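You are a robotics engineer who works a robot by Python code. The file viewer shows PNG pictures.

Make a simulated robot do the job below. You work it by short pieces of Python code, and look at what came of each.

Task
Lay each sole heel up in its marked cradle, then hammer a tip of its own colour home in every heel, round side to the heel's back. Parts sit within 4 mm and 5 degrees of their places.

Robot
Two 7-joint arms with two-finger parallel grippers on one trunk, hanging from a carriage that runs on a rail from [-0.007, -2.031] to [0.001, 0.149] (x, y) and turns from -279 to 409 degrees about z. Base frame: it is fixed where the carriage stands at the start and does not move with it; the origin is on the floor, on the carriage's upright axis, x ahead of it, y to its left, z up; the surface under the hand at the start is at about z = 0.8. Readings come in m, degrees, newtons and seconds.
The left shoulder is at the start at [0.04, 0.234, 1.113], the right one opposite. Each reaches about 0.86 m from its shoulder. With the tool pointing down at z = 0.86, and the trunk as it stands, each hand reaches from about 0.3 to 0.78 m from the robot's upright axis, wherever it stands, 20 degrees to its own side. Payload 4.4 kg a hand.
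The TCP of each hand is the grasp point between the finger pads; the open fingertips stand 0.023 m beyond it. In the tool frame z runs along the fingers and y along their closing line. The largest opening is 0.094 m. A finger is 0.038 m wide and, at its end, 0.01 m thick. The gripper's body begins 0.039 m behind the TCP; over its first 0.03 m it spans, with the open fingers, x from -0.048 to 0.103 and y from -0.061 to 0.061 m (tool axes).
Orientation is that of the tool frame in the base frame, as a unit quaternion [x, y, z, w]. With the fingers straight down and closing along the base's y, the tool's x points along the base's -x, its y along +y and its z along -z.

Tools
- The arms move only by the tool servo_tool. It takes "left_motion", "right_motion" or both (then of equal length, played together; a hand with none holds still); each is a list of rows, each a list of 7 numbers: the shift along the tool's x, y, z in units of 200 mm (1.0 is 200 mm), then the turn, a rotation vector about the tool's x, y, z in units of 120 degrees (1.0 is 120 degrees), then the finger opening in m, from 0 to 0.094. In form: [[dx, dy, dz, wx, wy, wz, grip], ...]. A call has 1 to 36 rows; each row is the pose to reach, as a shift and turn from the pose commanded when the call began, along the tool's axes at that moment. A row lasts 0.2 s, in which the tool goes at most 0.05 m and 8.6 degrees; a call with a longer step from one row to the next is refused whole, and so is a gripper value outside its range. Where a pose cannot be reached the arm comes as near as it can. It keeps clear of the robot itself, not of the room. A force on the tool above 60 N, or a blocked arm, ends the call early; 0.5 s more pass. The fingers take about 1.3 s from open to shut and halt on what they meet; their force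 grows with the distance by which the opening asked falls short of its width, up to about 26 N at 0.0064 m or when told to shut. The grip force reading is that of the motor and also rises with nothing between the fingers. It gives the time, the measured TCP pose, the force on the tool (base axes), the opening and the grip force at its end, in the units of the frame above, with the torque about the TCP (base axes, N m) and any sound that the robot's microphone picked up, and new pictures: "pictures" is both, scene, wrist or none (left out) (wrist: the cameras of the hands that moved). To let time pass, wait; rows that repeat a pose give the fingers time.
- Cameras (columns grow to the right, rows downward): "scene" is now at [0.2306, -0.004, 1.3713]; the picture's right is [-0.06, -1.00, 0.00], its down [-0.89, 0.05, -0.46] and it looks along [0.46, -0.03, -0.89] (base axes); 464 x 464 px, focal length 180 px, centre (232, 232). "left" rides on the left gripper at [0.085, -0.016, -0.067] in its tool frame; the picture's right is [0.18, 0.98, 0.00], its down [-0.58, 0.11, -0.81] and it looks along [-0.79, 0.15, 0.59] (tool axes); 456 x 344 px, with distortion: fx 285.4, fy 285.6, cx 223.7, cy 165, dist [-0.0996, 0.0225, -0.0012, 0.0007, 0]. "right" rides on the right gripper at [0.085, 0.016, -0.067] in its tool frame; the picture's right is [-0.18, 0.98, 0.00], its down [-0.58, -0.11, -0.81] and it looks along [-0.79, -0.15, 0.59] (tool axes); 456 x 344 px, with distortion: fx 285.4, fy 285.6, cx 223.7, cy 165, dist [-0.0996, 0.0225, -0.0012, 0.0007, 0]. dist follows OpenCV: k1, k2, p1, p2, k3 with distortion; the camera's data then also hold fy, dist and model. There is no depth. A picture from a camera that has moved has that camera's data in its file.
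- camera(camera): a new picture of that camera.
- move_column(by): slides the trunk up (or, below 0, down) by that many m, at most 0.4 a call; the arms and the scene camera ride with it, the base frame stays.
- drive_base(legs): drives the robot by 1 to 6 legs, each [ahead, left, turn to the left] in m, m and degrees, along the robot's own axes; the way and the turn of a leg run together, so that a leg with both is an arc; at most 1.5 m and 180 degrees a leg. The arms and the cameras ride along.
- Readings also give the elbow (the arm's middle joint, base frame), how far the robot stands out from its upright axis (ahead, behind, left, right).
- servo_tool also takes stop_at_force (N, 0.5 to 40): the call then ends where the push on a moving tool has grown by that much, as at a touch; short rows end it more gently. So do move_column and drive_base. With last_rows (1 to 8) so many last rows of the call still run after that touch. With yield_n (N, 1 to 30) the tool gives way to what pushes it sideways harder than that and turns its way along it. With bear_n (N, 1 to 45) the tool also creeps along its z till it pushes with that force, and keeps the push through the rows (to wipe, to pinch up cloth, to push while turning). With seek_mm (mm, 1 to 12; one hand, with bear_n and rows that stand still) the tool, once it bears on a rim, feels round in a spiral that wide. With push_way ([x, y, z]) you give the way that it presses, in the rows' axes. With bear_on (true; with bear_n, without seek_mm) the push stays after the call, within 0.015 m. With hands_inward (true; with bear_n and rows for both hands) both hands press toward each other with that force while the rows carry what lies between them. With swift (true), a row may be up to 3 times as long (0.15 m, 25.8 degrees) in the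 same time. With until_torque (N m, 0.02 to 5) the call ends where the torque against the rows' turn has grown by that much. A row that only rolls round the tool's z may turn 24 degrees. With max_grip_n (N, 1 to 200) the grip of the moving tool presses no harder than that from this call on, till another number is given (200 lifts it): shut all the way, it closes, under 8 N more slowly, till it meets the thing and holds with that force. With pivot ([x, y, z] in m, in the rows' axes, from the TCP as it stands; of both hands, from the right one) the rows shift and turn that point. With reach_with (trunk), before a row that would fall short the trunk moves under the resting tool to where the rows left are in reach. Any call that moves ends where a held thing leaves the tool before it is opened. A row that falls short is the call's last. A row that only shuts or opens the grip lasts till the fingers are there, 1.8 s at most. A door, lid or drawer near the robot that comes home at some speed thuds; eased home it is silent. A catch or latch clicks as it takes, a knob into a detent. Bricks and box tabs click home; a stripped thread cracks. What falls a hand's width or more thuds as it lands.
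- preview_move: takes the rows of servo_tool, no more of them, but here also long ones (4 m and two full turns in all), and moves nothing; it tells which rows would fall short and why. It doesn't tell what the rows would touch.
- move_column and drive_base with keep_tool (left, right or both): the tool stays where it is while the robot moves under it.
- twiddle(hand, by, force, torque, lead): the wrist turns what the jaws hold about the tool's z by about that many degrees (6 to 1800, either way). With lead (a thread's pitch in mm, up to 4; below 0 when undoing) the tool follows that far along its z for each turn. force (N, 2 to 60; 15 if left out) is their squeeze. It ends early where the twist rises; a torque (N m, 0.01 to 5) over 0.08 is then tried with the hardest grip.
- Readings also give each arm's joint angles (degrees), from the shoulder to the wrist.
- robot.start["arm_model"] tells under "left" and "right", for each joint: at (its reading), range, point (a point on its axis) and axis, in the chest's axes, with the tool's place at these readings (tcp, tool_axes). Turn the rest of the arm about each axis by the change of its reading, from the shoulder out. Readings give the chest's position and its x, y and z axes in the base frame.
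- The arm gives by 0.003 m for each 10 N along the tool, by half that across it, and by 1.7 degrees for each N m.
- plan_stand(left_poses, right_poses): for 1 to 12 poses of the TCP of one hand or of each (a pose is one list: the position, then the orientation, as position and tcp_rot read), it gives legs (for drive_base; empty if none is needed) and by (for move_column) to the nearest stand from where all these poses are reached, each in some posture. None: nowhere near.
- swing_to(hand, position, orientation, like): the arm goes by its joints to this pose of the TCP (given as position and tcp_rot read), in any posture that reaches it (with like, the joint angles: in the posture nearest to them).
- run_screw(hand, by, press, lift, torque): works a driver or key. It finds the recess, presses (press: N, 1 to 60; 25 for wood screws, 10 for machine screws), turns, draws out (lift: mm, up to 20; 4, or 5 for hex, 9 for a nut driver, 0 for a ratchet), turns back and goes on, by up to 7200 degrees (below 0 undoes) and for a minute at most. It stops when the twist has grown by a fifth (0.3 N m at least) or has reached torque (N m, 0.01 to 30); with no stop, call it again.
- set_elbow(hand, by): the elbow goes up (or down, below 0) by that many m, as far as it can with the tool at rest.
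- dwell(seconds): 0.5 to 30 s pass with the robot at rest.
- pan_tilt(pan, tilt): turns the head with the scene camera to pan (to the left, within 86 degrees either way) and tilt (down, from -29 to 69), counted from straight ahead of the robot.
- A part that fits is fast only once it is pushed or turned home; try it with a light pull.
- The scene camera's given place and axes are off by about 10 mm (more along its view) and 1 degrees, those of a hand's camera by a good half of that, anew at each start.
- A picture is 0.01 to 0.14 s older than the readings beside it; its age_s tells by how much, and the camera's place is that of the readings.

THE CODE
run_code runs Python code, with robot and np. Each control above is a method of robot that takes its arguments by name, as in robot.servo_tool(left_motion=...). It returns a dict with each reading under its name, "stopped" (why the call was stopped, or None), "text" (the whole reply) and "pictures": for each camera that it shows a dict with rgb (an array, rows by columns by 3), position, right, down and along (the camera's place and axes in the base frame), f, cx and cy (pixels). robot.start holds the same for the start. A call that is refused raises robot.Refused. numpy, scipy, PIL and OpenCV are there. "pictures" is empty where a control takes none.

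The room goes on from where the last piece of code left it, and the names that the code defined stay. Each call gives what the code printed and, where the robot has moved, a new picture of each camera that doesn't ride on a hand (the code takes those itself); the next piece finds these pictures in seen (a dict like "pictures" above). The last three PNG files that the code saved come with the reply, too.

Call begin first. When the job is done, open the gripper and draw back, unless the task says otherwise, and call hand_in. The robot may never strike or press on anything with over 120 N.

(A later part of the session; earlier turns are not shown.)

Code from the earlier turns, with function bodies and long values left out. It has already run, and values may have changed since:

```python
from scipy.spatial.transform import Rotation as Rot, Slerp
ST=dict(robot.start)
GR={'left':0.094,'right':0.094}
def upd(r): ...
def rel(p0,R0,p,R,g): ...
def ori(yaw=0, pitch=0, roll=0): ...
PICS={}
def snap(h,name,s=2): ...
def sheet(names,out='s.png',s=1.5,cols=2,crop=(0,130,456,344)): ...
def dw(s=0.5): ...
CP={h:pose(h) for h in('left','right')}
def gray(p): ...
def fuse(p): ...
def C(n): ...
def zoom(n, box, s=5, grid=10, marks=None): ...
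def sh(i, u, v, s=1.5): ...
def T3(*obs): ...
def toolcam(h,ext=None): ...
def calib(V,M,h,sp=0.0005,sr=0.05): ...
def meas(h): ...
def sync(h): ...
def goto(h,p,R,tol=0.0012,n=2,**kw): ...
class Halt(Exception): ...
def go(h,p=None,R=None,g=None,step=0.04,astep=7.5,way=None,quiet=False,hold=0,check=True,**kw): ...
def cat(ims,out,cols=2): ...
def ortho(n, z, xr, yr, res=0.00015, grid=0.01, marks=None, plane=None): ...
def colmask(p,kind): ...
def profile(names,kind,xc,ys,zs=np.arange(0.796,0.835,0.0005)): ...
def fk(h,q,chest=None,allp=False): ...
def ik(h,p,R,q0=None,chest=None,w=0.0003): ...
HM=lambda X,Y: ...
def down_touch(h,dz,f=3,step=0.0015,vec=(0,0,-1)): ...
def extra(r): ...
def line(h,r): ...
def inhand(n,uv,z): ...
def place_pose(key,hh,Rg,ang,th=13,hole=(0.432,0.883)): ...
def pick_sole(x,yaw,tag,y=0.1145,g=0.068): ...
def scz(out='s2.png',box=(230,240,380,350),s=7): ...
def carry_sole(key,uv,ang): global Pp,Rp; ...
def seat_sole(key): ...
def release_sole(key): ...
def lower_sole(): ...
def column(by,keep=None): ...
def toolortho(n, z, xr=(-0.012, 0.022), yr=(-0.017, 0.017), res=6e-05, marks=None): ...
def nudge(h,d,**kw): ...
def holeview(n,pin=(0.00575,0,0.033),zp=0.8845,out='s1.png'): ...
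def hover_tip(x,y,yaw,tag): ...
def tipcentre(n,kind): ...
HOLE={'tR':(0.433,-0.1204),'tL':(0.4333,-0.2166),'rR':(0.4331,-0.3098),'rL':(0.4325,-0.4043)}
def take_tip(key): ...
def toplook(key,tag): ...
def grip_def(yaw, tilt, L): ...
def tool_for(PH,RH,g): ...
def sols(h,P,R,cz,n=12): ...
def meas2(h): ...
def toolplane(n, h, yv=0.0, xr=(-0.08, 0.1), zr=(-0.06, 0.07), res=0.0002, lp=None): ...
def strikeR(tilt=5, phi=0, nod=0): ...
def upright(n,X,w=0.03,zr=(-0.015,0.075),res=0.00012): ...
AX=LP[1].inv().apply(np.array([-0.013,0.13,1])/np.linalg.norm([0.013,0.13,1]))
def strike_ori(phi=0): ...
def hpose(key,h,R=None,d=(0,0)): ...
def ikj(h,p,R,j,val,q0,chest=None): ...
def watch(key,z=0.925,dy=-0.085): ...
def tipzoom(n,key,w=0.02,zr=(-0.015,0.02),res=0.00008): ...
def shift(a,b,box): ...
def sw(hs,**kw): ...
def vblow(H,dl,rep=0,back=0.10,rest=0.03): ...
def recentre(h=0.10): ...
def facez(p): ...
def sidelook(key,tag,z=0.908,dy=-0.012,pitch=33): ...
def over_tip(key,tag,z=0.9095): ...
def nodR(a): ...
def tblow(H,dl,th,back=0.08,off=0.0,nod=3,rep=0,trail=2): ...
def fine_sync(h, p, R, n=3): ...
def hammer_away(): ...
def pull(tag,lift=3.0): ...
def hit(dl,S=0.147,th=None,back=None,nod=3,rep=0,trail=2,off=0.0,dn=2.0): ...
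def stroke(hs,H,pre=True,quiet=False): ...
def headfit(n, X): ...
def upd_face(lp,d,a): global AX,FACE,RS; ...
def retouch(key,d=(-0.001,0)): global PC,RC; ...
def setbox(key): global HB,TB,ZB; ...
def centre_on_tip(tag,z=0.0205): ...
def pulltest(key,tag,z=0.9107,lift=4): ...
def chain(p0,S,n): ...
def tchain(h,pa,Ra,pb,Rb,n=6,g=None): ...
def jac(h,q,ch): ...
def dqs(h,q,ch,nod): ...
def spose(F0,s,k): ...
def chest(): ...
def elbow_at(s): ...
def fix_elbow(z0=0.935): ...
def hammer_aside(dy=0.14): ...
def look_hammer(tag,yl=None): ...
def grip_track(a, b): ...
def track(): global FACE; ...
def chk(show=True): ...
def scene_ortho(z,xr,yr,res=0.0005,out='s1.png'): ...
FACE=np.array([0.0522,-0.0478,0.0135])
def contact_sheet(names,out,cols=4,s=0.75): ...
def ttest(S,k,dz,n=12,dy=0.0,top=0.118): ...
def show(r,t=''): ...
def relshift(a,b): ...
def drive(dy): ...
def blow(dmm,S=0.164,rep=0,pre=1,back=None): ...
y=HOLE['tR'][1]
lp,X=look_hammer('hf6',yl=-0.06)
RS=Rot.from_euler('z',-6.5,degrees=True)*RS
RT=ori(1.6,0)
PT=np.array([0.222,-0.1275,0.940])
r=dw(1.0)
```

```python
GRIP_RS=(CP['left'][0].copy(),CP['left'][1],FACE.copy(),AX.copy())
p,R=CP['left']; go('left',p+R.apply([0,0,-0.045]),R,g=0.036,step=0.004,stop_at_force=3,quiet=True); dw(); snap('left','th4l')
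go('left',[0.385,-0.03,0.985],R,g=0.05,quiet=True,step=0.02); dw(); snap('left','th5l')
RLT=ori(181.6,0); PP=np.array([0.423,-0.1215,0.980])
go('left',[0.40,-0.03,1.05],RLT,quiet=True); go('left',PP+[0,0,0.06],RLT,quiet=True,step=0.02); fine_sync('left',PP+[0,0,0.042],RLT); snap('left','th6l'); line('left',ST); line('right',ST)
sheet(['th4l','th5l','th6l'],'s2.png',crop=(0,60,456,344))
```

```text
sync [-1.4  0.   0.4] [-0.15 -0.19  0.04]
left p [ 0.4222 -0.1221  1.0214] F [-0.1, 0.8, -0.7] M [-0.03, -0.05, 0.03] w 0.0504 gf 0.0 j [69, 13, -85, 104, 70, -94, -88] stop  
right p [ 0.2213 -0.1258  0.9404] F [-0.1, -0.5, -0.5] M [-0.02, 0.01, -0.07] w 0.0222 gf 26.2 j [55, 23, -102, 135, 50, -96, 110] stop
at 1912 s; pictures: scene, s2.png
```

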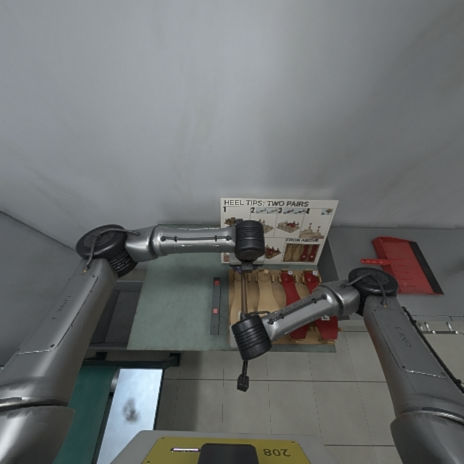

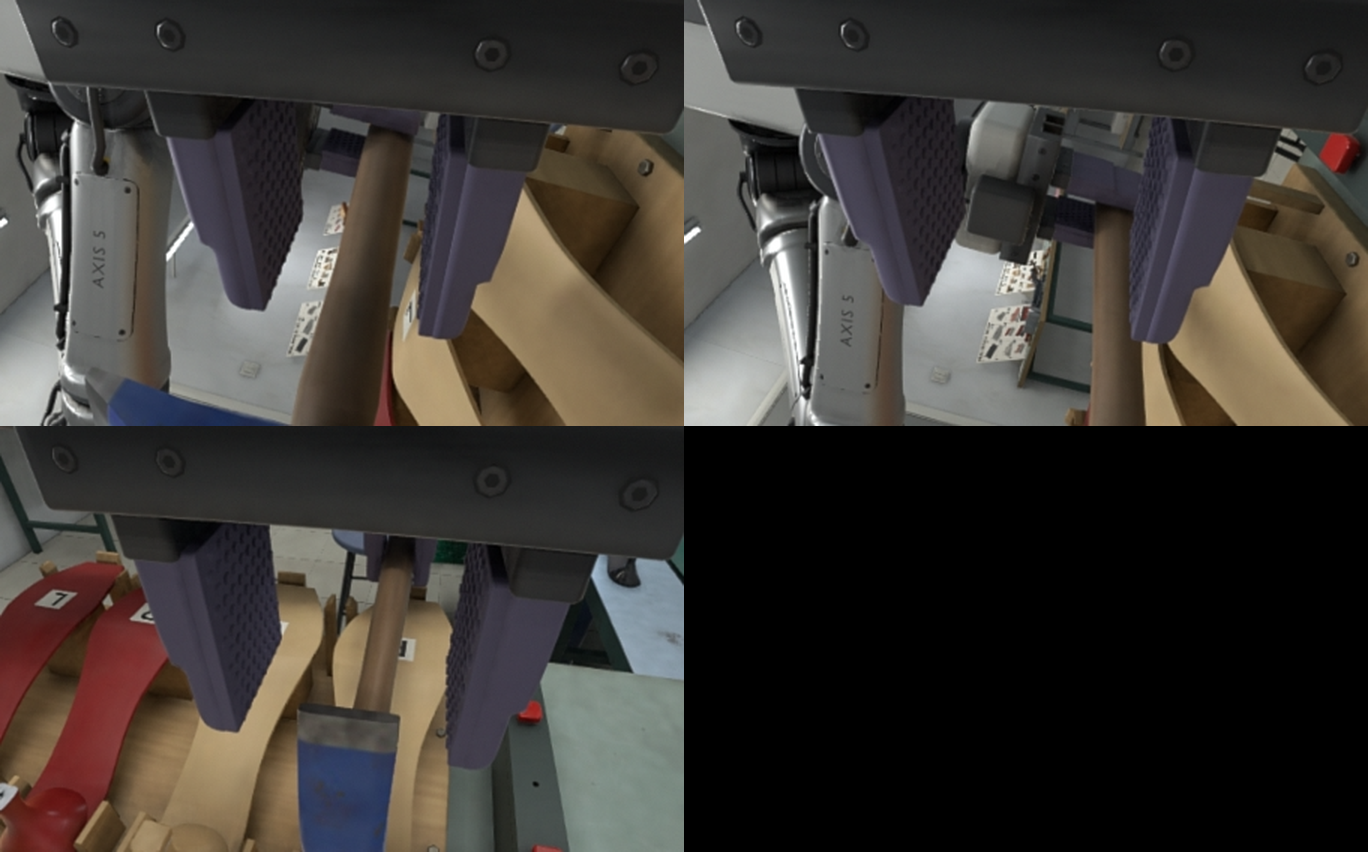

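```python
r=go('left',PP+[0,0,0.008],RLT,step=0.005,stop_at_force=4,quiet=True); fine_sync('left',PP,RLT,n=2); go('left',PP,RLT,quiet=True); dw(); snap('left','th7l')
go('left',None,None,g=0.0,max_grip_n=14,quiet=True); r=dw(1.0); line('left',r); line('right',r); snap('left','th8l')
CH=np.array([0.216,-0.1262,0.937]); UY=Rot.from_euler('z',1.6,degrees=True).apply([0,1,0])
def arc(th): return CH+Rot.from_rotvec(-UY*np.radians(th)).apply(PP-CH)
for th in (2,6,12):
    go('left',arc(th),RLT,step=0.004,stop_at_force=12,quiet=True); r=dw(0.8); print(th); line('left',r); line('right',r)
snap('left','th9l'); snap('right','th9')
sheet(['th7l','th8l','th9l','th9'],'s2.png',crop=(0,60,456,344))
```

```text
sync [ 0.1 -1.6  0.2] [-0.1  -0.12  0.05]
left p [ 0.4224 -0.1225  0.9802] F [-0.1, 1.1, 0.0] M [0.04, -0.01, 0.03] w 0.0299 gf 12.5 j [66, 12, -88, 100, 67, -91, -90] stop  
right p [ 0.2213 -0.1258  0.9404] F [-0.7, -0.7, -0.1] M [-0.01, 0.01, -0.07] w 0.0222 gf 25.4 j [55, 23, -102, 135, 50, -96, 110] stop  
2
left p [ 0.4219 -0.1209  0.9852] F [-0.1, 0.4, -4.3] M [-0.04, 0.0, 0.06] w 0.0299 gf 12.8 j [67, 13, -88, 101, 67, -92, -90] stop  
right p [ 0.2211 -0.1256  0.9409] F [0.2, 0.2, 0.8] M [0.06, -0.08, -0.09] w 0.0222 gf 25.9 j [55, 23, -102, 135, 50, -96, 110] stop  
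6
left p [ 0.4169 -0.1211  0.9993] F [-2.4, 1.1, -6.5] M [-0.06, -0.05, -0.01] w 0.0299 gf 12.5 j [68, 13, -87, 103, 68, -93, -89] stop  
right p [ 0.2233 -0.1259  0.9413] F [2.4, -0.4, 1.1] M [0.05, -0.07, -0.1] w 0.0222 gf 26.1 j [56, 24, -101, 135, 50, -96, 110] stop  
12
left p [ 0.4093 -0.1209  1.0207] F [-3.5, -0.1, -8.3] M [-0.05, -0.06, 0.06] w 0.0299 gf 12.7 j [69, 13, -86, 106, 70, -95, -87] stop  
right p [ 0.2243 -0.1271  0.94  ] F [4.0, -0.7, 3.3] M [0.09, -0.08, -0.15] w 0.0222 gf 26.1 j [56, 24, -101, 135, 50, -96, 110] stop
at 1927 s; pictures: scene, s2.png
```

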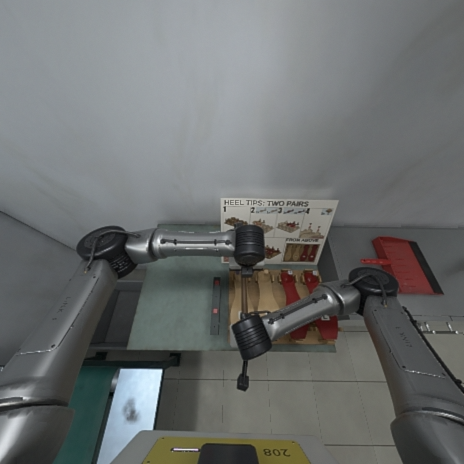

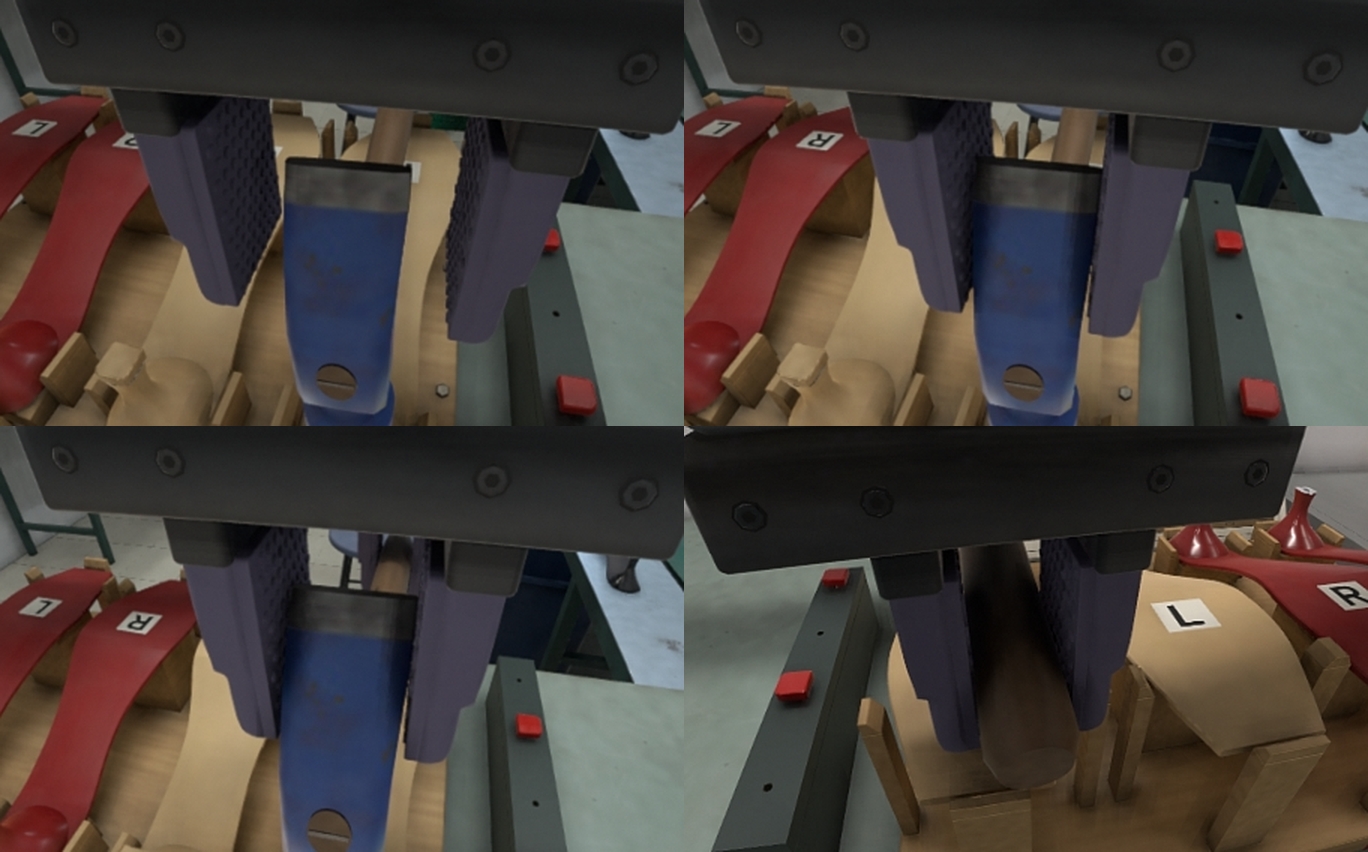

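```python
GP=np.array([0,0,0.0085])
def arc(th): return CH+Rot.from_rotvec(-UY*np.radians(th)).apply(PP+GP-CH)-GP
go('left',arc(12),RLT,step=0.002,quiet=True); r=dw(0.8); line('left',r); line('right',r)
r=go('left',None,None,g=0.05,hold=2); print(extra(r)); r=dw(0.6); line('right',r); snap('right','th10')
go('left',PP+[0,0,0.042],RLT,quiet=True,step=0.01); dw(); snap('left','th10l')
# side look with the left camera
def leftlook(tag):
    go('left',way=[(PP+[0,0.0,0.05],RLT),(PP+[0.0,0.075,0.05],RLT),(PP+[0.005,0.075,-0.03],ori(210,0))],quiet=True,step=0.025); dw(); snap('left',tag)
    go('left',way=[(PP+[0.0,0.075,0.05],RLT),(PP+[0,0.0,0.05],RLT)],quiet=True,step=0.025)
sheet(['th6l','th10l','th3','th10'],'s2.png',crop=(0,60,456,344))
```

```text
left p [ 0.4074 -0.1212  1.0211] F [-1.8, 0.6, -6.2] M [-0.01, -0.04, -0.02] w 0.0299 gf 12.3 j [69, 13, -86, 106, 70, -95, -86] stop  
right p [ 0.2238 -0.1259  0.9407] F [2.2, 0.1, 1.8] M [0.11, -0.07, -0.17] w 0.0222 gf 26.5 j [55, 24, -101, 135, 50, -96, 110] stop  
left p [ 0.4074 -0.1213  1.0211] F [-0.1, -0.1, -0.6] M [0.02, -0.01, -0.01] w 0.0497 gf 0.1 j [69, 13, -86, 106, 70, -95, -86] stop  
[]
right p [ 0.2235 -0.1259  0.9398] F [-0.9, 0.4, -0.5] M [0.02, 0.04, -0.03] w 0.0216 gf 26.2 j [55, 24, -102, 135, 50, -96, 110] stop
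at 1932 s; pictures: scene, s2.png
```

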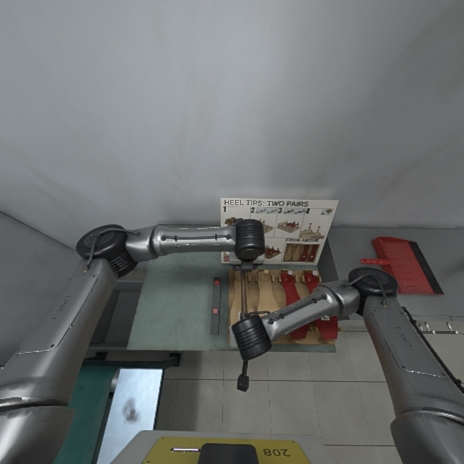

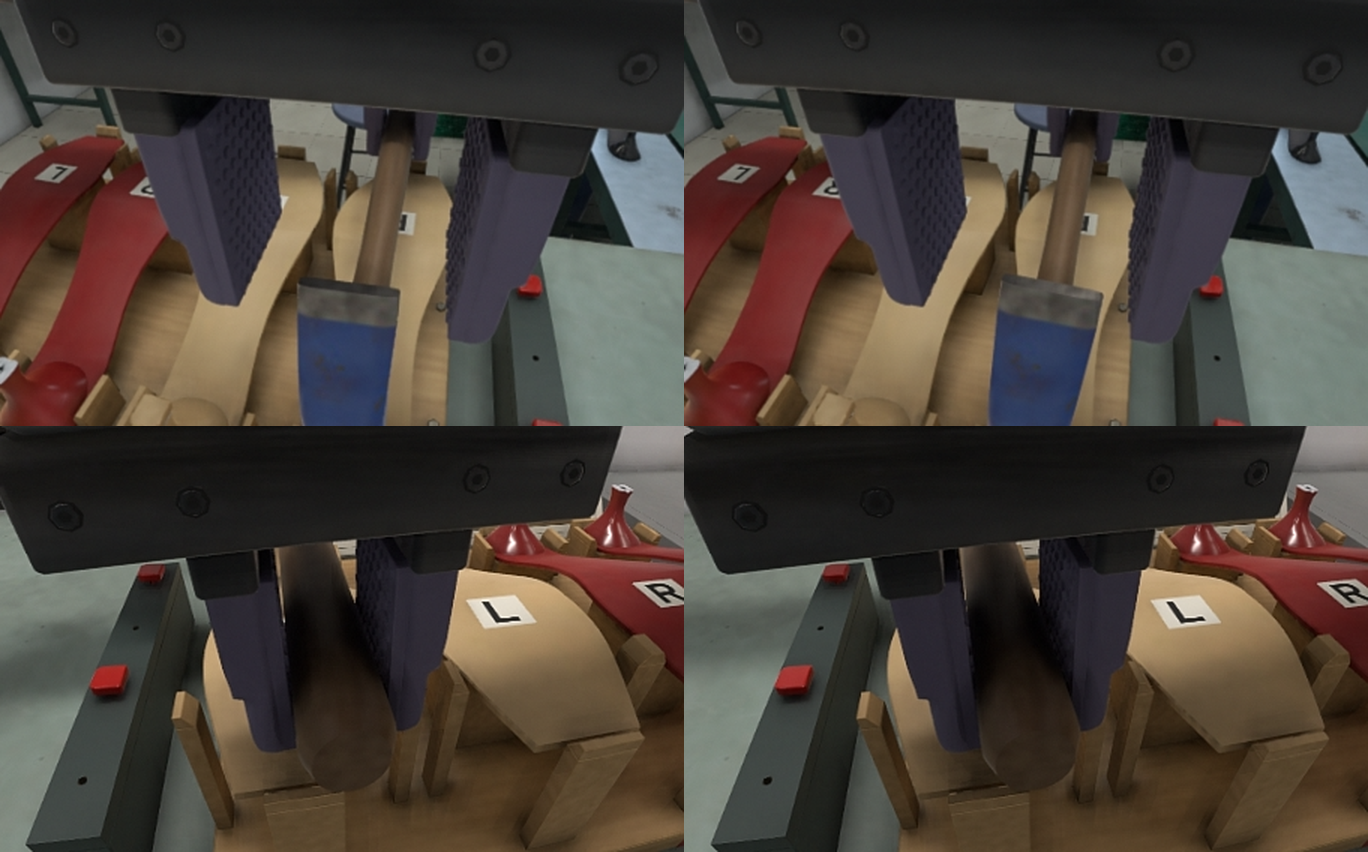

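```python
print(fuse(PICS['th6l'])['tp2'],fuse(PICS['th10l'])['tp2'])
def peen(n,z=0.989):
    p=dict(fuse(PICS[n])); 
    for k in('position','right','down','along'): p[k]=np.array(p[k])
    return ortho(p,z,(0.40,0.45),(HOLE[KEY][1]-0.03,HOLE[KEY][1]+0.03),0.00012,grid=0.005)
KEY='tR'
dy=np.array([0,0.0055,0])
go('left',PP+dy+[0,0,0.008],RLT,step=0.005,stop_at_force=4,quiet=True); fine_sync('left',PP+dy,RLT,n=2); go('left',PP+dy,RLT,quiet=True)
go('left',None,None,g=0.0,max_grip_n=14,quiet=True); r=dw(1.0); line('left',r); line('right',r)
go('left',arc(3)+dy,RLT,step=0.003,stop_at_force=12,quiet=True)
UX=Rot.from_euler('z',1.6,degrees=True).apply([1,0,0])
def both(pl,Rl,pr,Rr,n=6,**kw):
    from scipy.spatial.transform import Slerp
    rows={}
    for h,p,R in (('left',pl,Rl),('right',pr,Rr)):
        p0,R0=CP[h]; rv=(R*R0.inv()).as_rotvec()
        rows[h+'_motion']=[rel(p0,R0,p0+(np.array(p)-p0)*t,Rot.from_rotvec(rv*t)*R0,GR[h]) for t in np.linspace(0,1,n+1)[1:]]
    r=upd(robot.servo_tool(**rows,**kw))
    if r['stopped'] or 'out of reach' in r['text']: raise Halt(r['text'])
    CP['left']=(np.array(pl),Rl); CP['right']=(np.array(pr),Rr); return r
Q=Rot.from_rotvec(UX*np.radians(6)); RT=Q*RT; PT=CH+Q.apply(PT-CH)
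both(arc(3),RLT,PT,RT); r=dw(0.8); line('left',r); line('right',r)
go('left',arc(0),RLT,step=0.002,quiet=True); go('left',None,None,g=0.05,quiet=True,hold=1)
go('left',PP+[0,0,0.042],RLT,quiet=True,step=0.008); dw(); snap('left','th11l'); snap('right','th11'); line('right',ST)
cat([peen(n) for n in('th6l','th10l','th11l')],'s1.png',3); sheet(['th6l','th11l'],'s2.png',crop=(0,60,456,344))
```

```text
[ 0.4223 -0.121   1.0217] [ 0.4239 -0.1206  1.0223]
sync [0.4 0.2 0.5] [ 0.12  0.24 -0.12]
left p [ 0.422  -0.1158  0.9814] F [0.7, -1.4, 0.3] M [-0.31, -0.03, 0.04] w 0.0304 gf 13.3 j [66, 14, -88, 102, 66, -91, -90] stop  
right p [ 0.2234 -0.1258  0.9399] F [-0.6, -0.2, 0.9] M [0.24, 0.06, 0.01] w 0.0215 gf 26.4 j [55, 24, -101, 135, 50, -95, 110] stop  
left p [ 0.4186 -0.1209  0.9894] F [1.9, 0.8, -3.6] M [0.11, 0.0, -0.04] w 0.0298 gf 11.9 j [67, 13, -87, 102, 68, -92, -89] stop  
right p [ 0.2226 -0.1259  0.9409] F [-3.5, 0.3, 0.6] M [-0.13, -0.01, 0.04] w 0.0215 gf 25.8 j [54, 27, -101, 137, 47, -90, 108] stop  
right p [ 0.2232 -0.1262  0.9413] F [-0.6, -0.6, -0.6] M [-0.03, 0.06, 0.0] w 0.0215 gf 25.9 j [54, 27, -101, 137, 47, -90, 108] stop
at 1948 s; pictures: scene, s1.png, s2.png
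```

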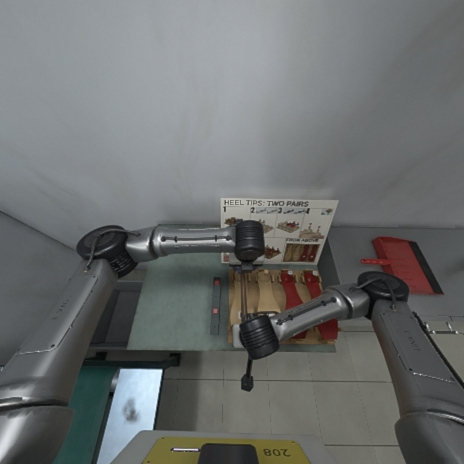

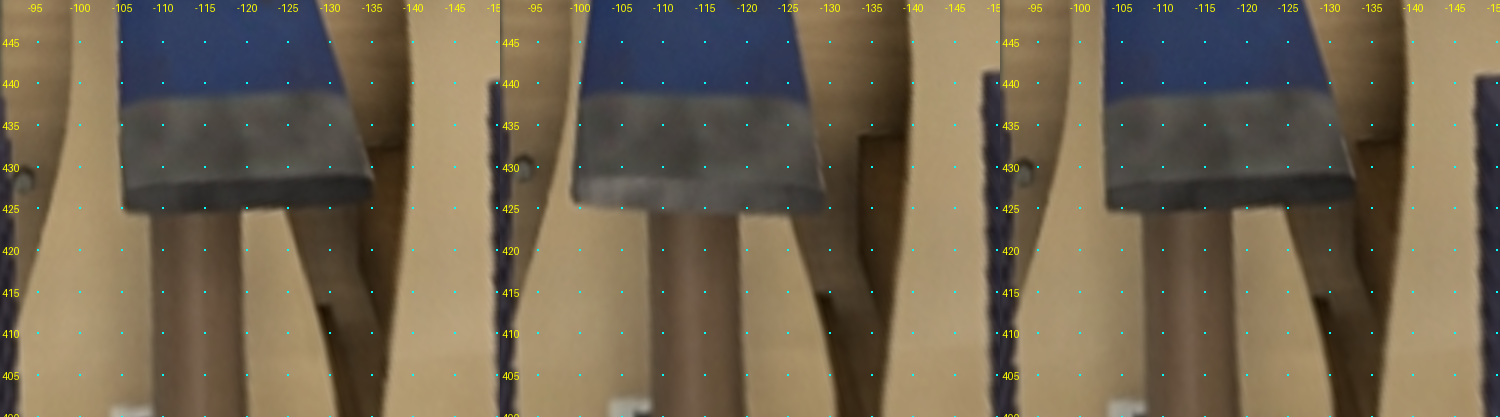

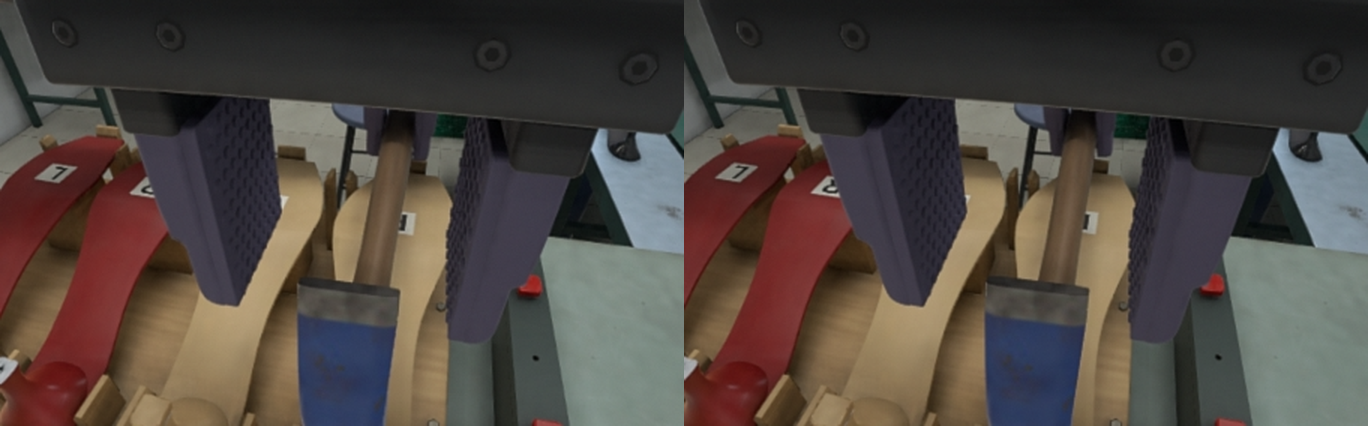

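```python
def arcpose(th):
    uy=RT.apply([0,1,0]); Q=Rot.from_rotvec(-uy*np.radians(th)); Qy=Rot.from_rotvec(UY*np.radians(th))
    return CH+Q.apply(PP+GP-CH)-GP,Q*Qy*RLT
TN=[12]
def trip(th,dy=0.0):
    assert 3<=th<=32
    go('left',PP+[0,dy,0.012],RLT,step=0.01,stop_at_force=4,quiet=True); fine_sync('left',PP+[0,dy,0],RLT,n=2); go('left',PP+[0,dy,0],RLT,quiet=True)
    go('left',None,None,g=0.0,max_grip_n=14,quiet=True); r=dw(0.8); assert 0.028<r['left_grip_width']<0.032,r['left_grip_width']
    r=go('left',way=[arcpose(t) for t in np.linspace(0,th,7)[1:]],step=0.006,stop_at_force=16,quiet=True); assert not r['stopped']
    r=dw(0.6); print('up',r['left_ft_force'],r['left_moment'],'R',r['right_ft_force'],r['right_moment'],r['right_grip_width']); TN[0]+=1; snap('left','th%du'%TN[0])
    assert np.hypot(r['left_ft_force'][0],r['left_ft_force'][1])<7 and abs(r['right_moment'][2])<0.35
    r=go('left',None,None,g=0.05,hold=2,quiet=True); r=dw(0.6); print('after',r['right_ft_force'],r['right_moment'],r['right_grip_width'],extra(r)); snap('right','th%d'%TN[0])
    go('left',PP+[0,0,0.042],RLT,quiet=True,step=0.01); dw(); snap('left','th%dl'%TN[0])
    cat([peen(n) for n in('th6l','th%dl'%(TN[0]-1) if 'th%dl'%(TN[0]-1) in PICS else 'th11l','th%dl'%TN[0])],'s1.png',3); sheet(['th%du'%TN[0],'th%dl'%TN[0],'th3','th%d'%TN[0]],'s2.png',crop=(0,60,456,344))
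PP=PP+[0.001,0.001,0]
trip(22)
```

```text
sync [-0.3  0.3 -0.2] [ 0.08  0.11 -0.24]
up [-1.2, 0.7, -6.4] [-0.03, 0.0, -0.03] R [0.6, 0.1, 0.9] [0.05, -0.05, -0.03] 0.0216
after [0.0, -0.9, 1.1] [-0.03, 0.06, -0.09] 0.0216 []
at 1964 s; pictures: scene, s1.png, s2.png
```

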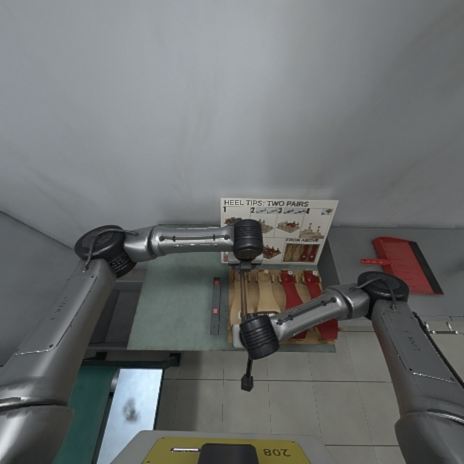

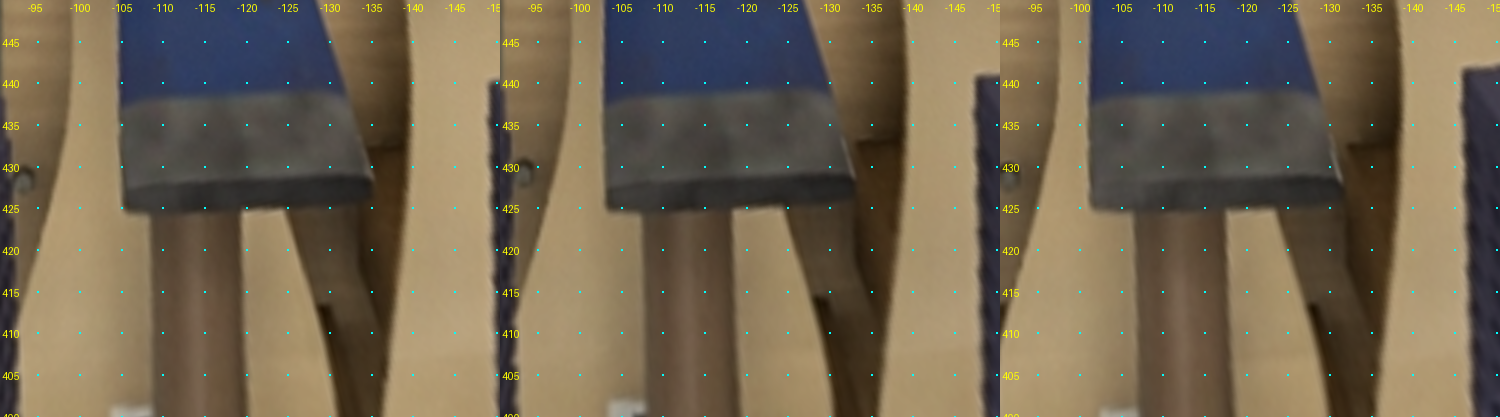

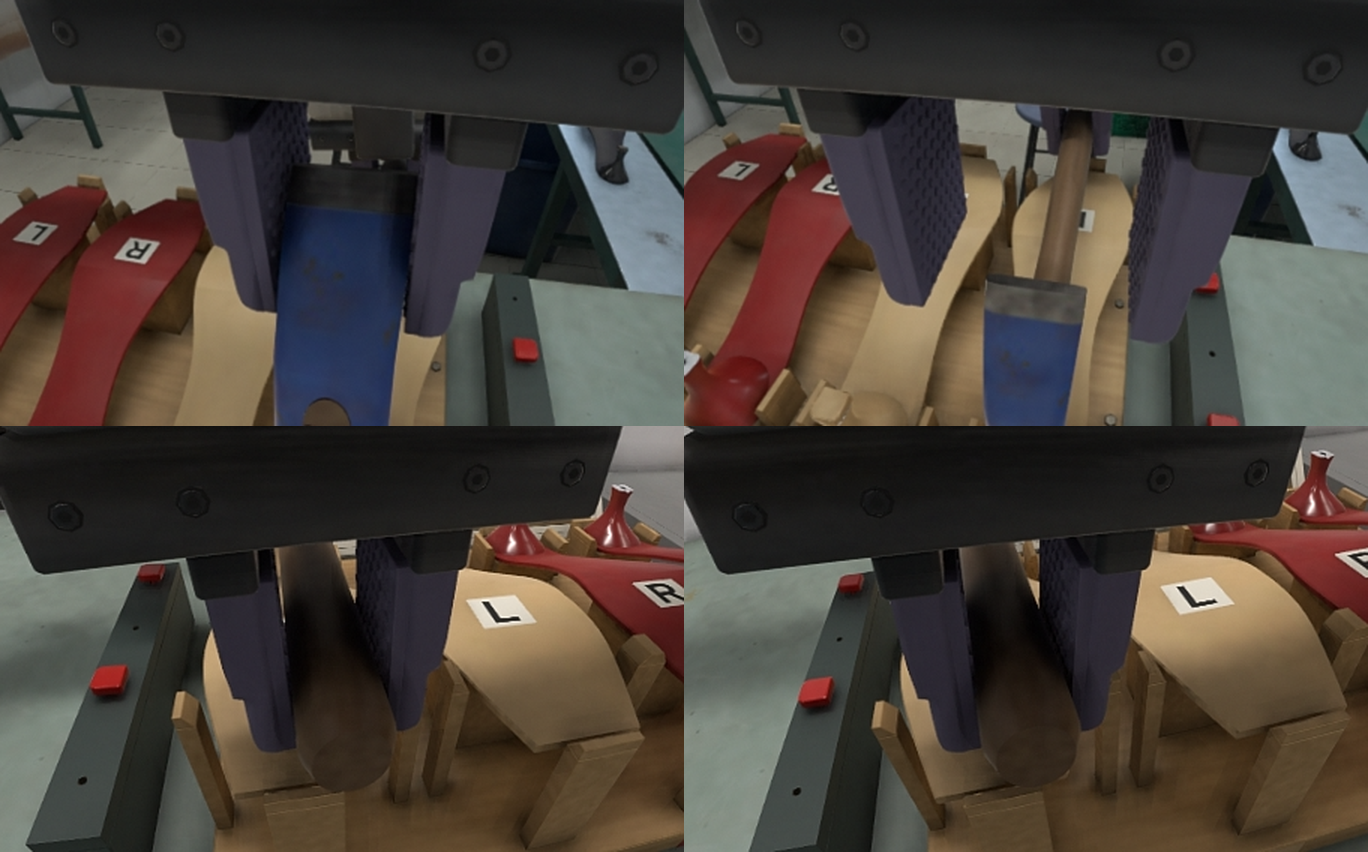

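```python
trip(28,0.0015); trip(28,0.0015)
```

```text
sync [ 1.2  1.1 -0.3] [ 0.06 -0.21  0.06]
up [0.5, 0.6, -5.0] [-0.01, 0.01, -0.03] R [-0.5, -0.4, 1.4] [0.1, -0.1, -0.05] 0.0216
after [0.1, -0.7, 0.7] [-0.05, 0.07, -0.05] 0.0216 []
sync [-0.1 -1.7 -0.2] [ 0.08 -0.09  0.19]
up [1.8, 1.1, -4.2] [0.01, 0.02, 0.0] R [-1.8, 0.4, 0.3] [-0.02, -0.05, -0.05] 0.0216
left p [ 0.3738 -0.1303  1.0715] F [-0.6, -0.4, 0.3] M [0.03, 0.02, -0.01] w 0.05 gf 0.1 j [73, 11, -84, 112, 76, -99, -81] stop  ['heard: thud']
after [1.3, 0.2, -0.2] [0.0, 0.0, -0.07] 0.0216 []
at 1997 s; pictures: scene, s1.png, s2.png
```

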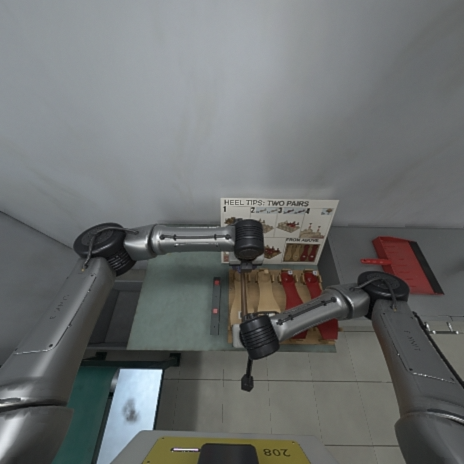

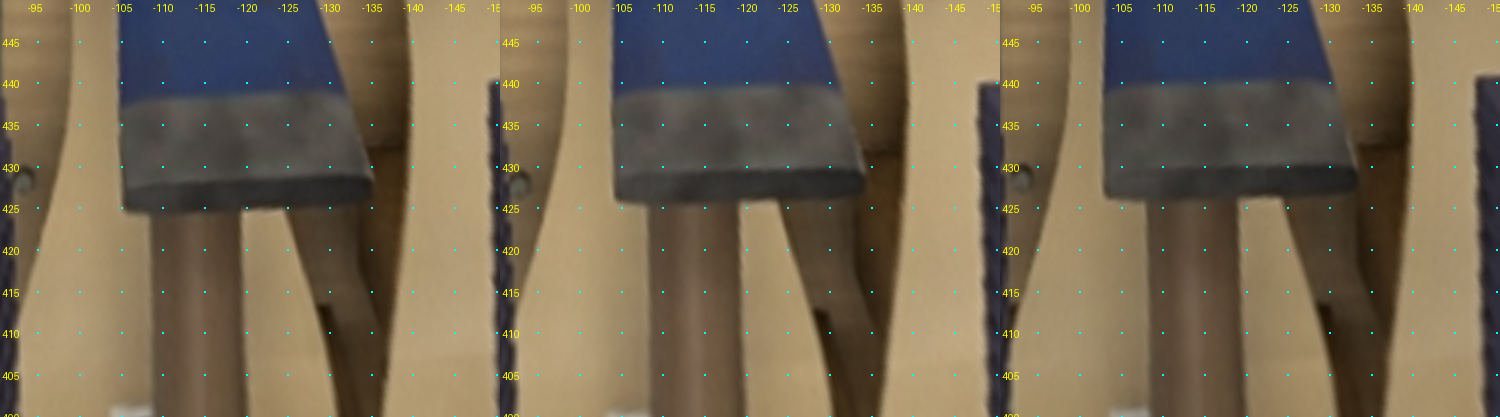

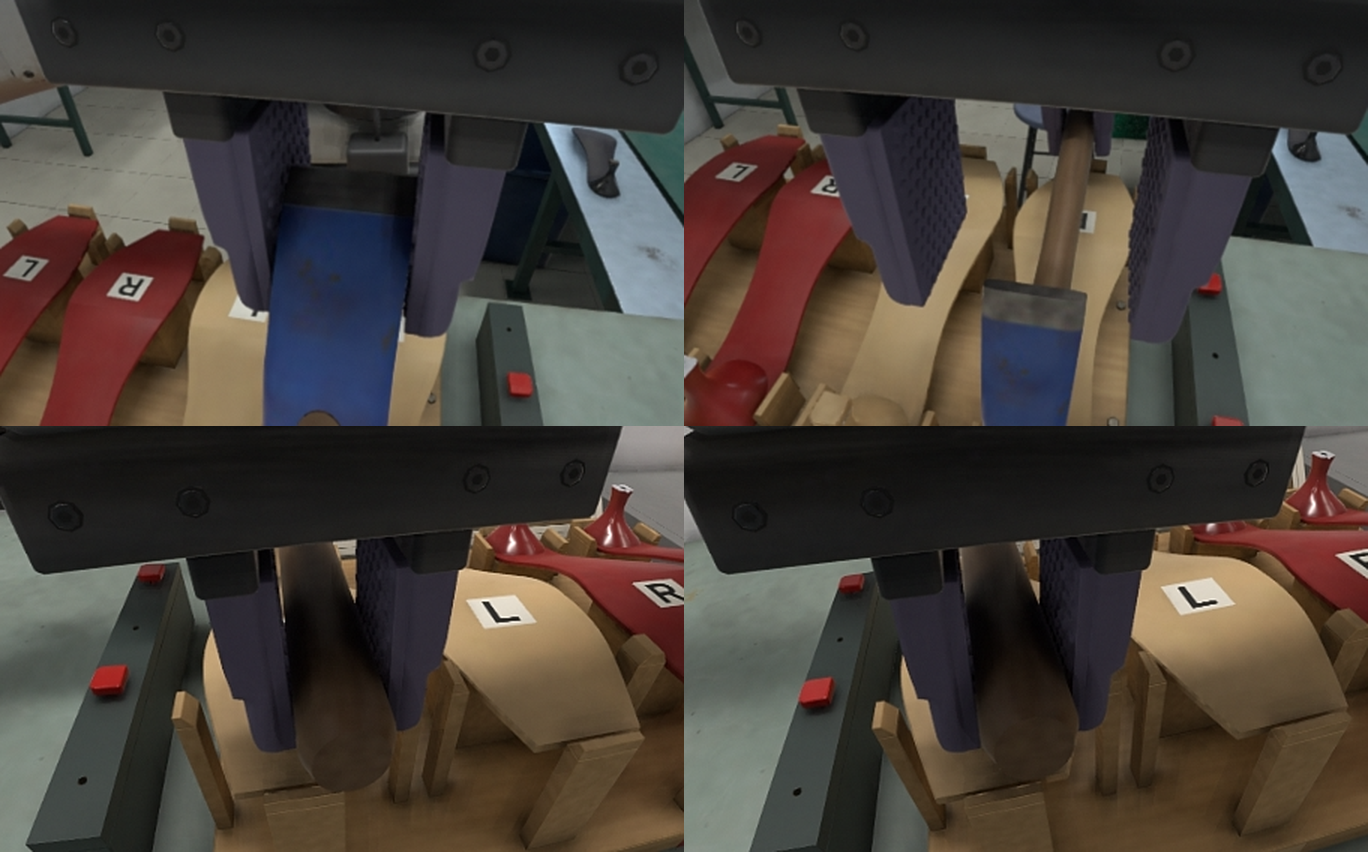

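```python
def grab_peen(dy=0.0):
    go('left',PP+[0,dy,0.012],RLT,step=0.01,stop_at_force=4,quiet=True); fine_sync('left',PP+[0,dy,0],RLT,n=2); go('left',PP+[0,dy,0],RLT,quiet=True)
    go('left',None,None,g=0.0,max_grip_n=14,quiet=True); r=dw(0.8); assert 0.028<r['left_grip_width']<0.032,r['left_grip_width']
def carry_to(key,adj=(0,0)):
    global PP,PT,CH,KEY
    d=np.r_[np.array(HOLE[key])-HOLE[KEY]+adj,0]
    go('left',way=[arcpose(t) for t in (3,6)],step=0.004,stop_at_force=12,quiet=True)
    a={h:meas(h) for h in CP}; c={h:CP[h] for h in CP}
    r=upd(robot.drive_base(legs=[[0,float(d[1]),0]])); print(r['robot x, y, heading'],r['stopped'],extra(r))
    b={h:meas(h) for h in CP}
    dyaw=np.mean([(b[h][1]*a[h][1].inv()).as_rotvec()[2] for h in CP]); Qz=Rot.from_rotvec([0,0,dyaw])
    t=np.mean([b[h][0]-Qz.apply(a[h][0]) for h in CP],0); t[2]=0
    for h in CP: CP[h]=(Qz.apply(c[h][0])+t,Qz*c[h][1])
    PP=PP+d; PT=PT+d; CH=CH+d; KEY=key
    print('landing off',((CP['right'][0]-PT)*1e3).round(1),np.degrees(dyaw).round(2))
    both(*arcpose(6),PT,RT,n=6); r=dw(0.6); line('left',r); line('right',r)
def set_down(tag):
    go('left',*arcpose(1.5),step=0.004,quiet=True); go('left',*arcpose(-0.3),step=0.0015,quiet=True); r=dw(0.6); line('left',r)
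    go('left',None,None,g=0.05,quiet=True,hold=1)
    go('left',PP+[0,0,0.042],RLT,quiet=True,step=0.008); dw(); snap('left',tag); line('right',ST)
grab_peen(0.001); carry_to('tL'); set_down('th20l')
cat([peen('th20l')],'s1.png'); sheet(['th6l','th20l'],'s2.png',crop=(0,60,456,344))
```

```text
sync [-0.1  0.6 -0.1] [ 0.01  0.07 -0.19]
[-0.0001, -0.1711, -0.8] None []
landing off [-0.8 -0.   0. ] -0.07
left p [ 0.4178 -0.2191  0.9997] F [-2.2, 0.9, -6.0] M [0.03, 0.03, -0.03] w 0.0297 gf 12.8 j [68, 13, -88, 103, 69, -92, -88] stop  
right p [ 0.2229 -0.2225  0.9408] F [2.8, -1.3, 0.5] M [-0.01, 0.01, -0.02] w 0.0216 gf 25.7 j [54, 27, -100, 137, 48, -90, 108] stop  
left p [ 0.4243 -0.2158  0.9809] F [-4.4, 0.5, 2.0] M [0.02, -0.02, -0.12] w 0.0297 gf 13.2 j [67, 13, -89, 101, 68, -90, -90] stop  
right p [ 0.2228 -0.2225  0.9406] F [-0.5, 0.2, -0.5] M [-0.01, -0.02, 0.01] w 0.0216 gf 25.8 j [54, 27, -100, 137, 48, -90, 108] stop
at 2020 s; pictures: scene, s1.png, s2.png
```

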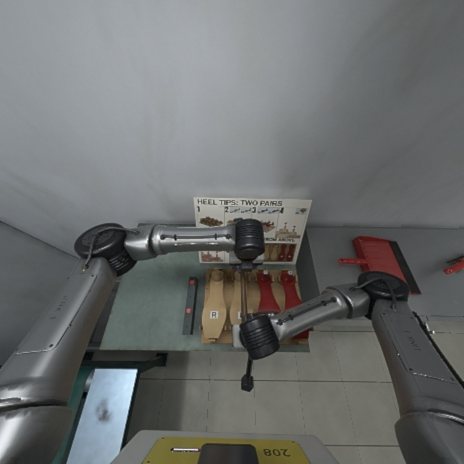

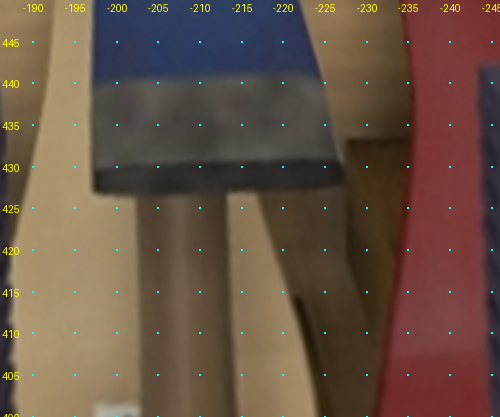

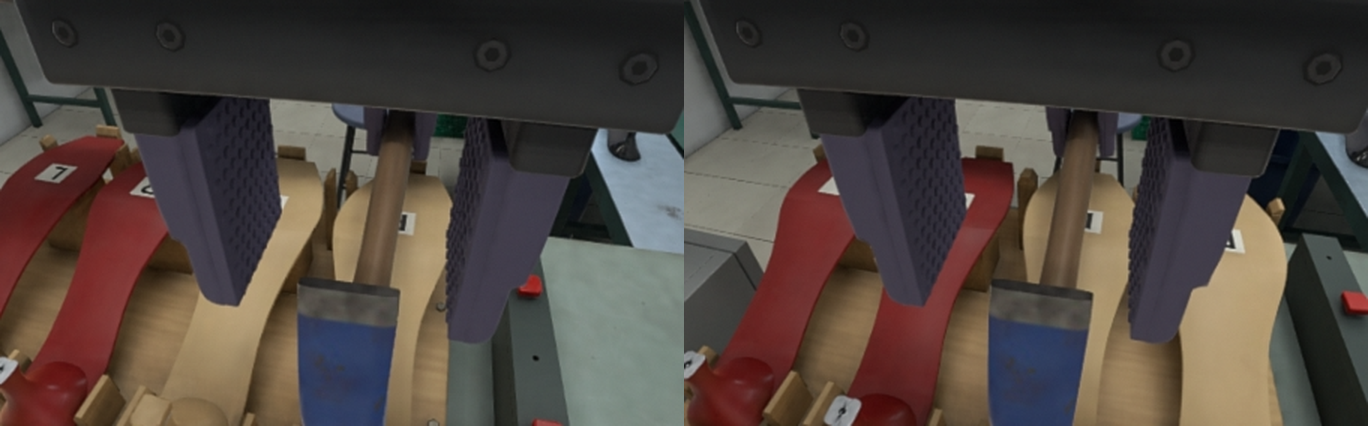

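```python
def lpull(key,tag,z=0.9107,lift=4,pull=True):
    x,y=HOLE[key]; P=np.array([x+0.0045,y,z]); R=ori(0,0)
    go('left',P+[0,0,0.035],R,g=0.03,quiet=True,step=0.015); fine_sync('left',P+[0,0,0.012],R)
    go('left',P,R,step=0.003,stop_at_force=4,quiet=True,hold=1); dw(); snap('left',tag+'a'); print(fuse(PICS[tag+'a'])['tp2']); keep=CP['left']
    go('left',None,None,g=0.0,max_grip_n=8,quiet=True); r=dw(1.0); line('left',r); snap('left',tag+'b')
    if pull: nudge('left',(0,0,lift),step=0.001,stop_at_force=4); r=dw(1.0); line('left',r)
    snap('left',tag+'c')
    go('left',keep[0],keep[1],step=0.001,quiet=True,stop_at_force=5); go('left',None,None,g=0.03,quiet=True); dw(); snap('left',tag+'d')
    cat([zoom(tag+n,(175,40,265,135),3) for n in'abcd'],'s1.png',4)
    nudge('left',(0,0,45),step=0.015)
go('left',[0.41,-0.10,1.05],RLT,quiet=True)
go('left',way=[([0.41,-0.10,1.05],ori(270,0)),([0.42,-0.11,1.03],ori(0,0))],quiet=True); line('left',ST)
lpull('tR','y17')
```

```text
left p [ 0.4195 -0.1082  1.0285] F [0.0, -0.5, 0.0] M [0.03, 0.02, 0.03] w 0.0499 gf 0.1 j [63, 29, -77, 116, 69, -99, 84] stop  
sync [-1.2  0.9 -0.5] [-0.27  0.21  0.34]
[ 0.4377 -0.1209  0.909 ]
left p [ 0.4377 -0.121   0.9088] F [0.1, -0.2, 0.0] M [0.0, 0.0, 0.0] w 0.0142 gf 6.5 j [55, 25, -84, 103, 58, -88, 77] stop  
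left p [ 0.4376 -0.1216  0.9139] F [0.0, 0.1, 0.2] M [-0.01, -0.01, -0.01] w 0.0142 gf 6.7 j [56, 25, -83, 103, 58, -88, 77] stop
at 2045 s; pictures: scene, s1.png
```

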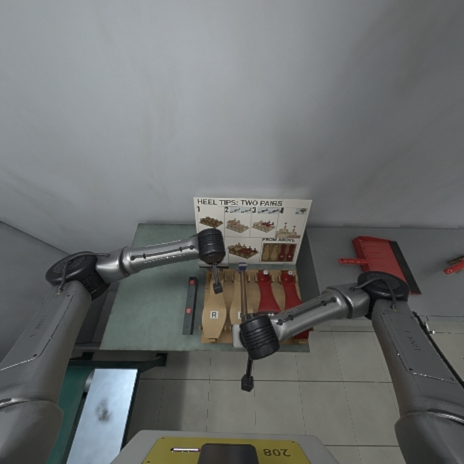

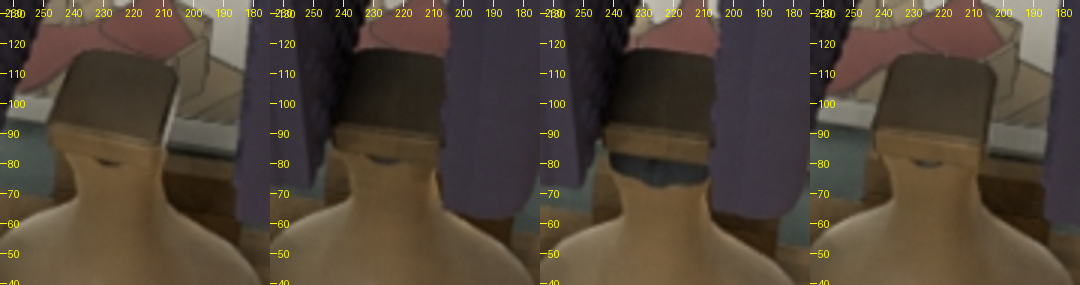

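```python
def left_to_peen():
    p=CP['left'][0]; go('left',[p[0],p[1],1.04],None,g=0.05,quiet=True)
    go('left',way=[([0.41,PP[1]+0.08,1.05],ori(270,0)),([0.415,PP[1]+0.05,1.05],RLT),(PP+[0,0,0.045],RLT)],quiet=True); line('left',ST)
def left_to_test(key):
    x,y=HOLE[key]; go('left',[0.41,PP[1]+0.03,1.05],RLT,quiet=True)
    go('left',way=[([0.41,(y+PP[1])/2+0.03,1.05],ori(270,0)),([0.425,y,1.05],ori(0,0))],quiet=True); line('left',ST)
PP=PP+[0.001,0.002,0]
left_to_peen(); PICS['th%dl'%TN[0]]=PICS['th20l']
trip(22); trip(22)
```

```text
left p [ 0.4242 -0.2142  1.0253] F [0.4, 1.0, 0.4] M [0.0, 0.01, 0.01] w 0.0495 gf 0.0 j [77, 13, -93, 104, 76, -88, -86] stop  
sync [-0.  -0.3 -0.7] [ 0.29 -0.2  -0.16]
up [-0.4, -0.3, -4.9] [0.05, 0.0, 0.03] R [-0.1, -0.6, 0.6] [-0.08, -0.11, 0.01] 0.0216
after [1.0, -0.5, -0.7] [0.0, 0.03, 0.05] 0.0217 []
sync [-0.1 -0.1 -0.7] [-0.23  0.13 -0.04]
up [3.8, 0.0, -2.9] [0.01, 0.03, 0.09] R [-3.6, 0.4, 0.0] [-0.04, -0.07, -0.01] 0.0217
after [0.5, 0.2, 0.8] [-0.03, 0.01, -0.04] 0.0217 []
at 2084 s; pictures: scene, s1.png, s2.png
```

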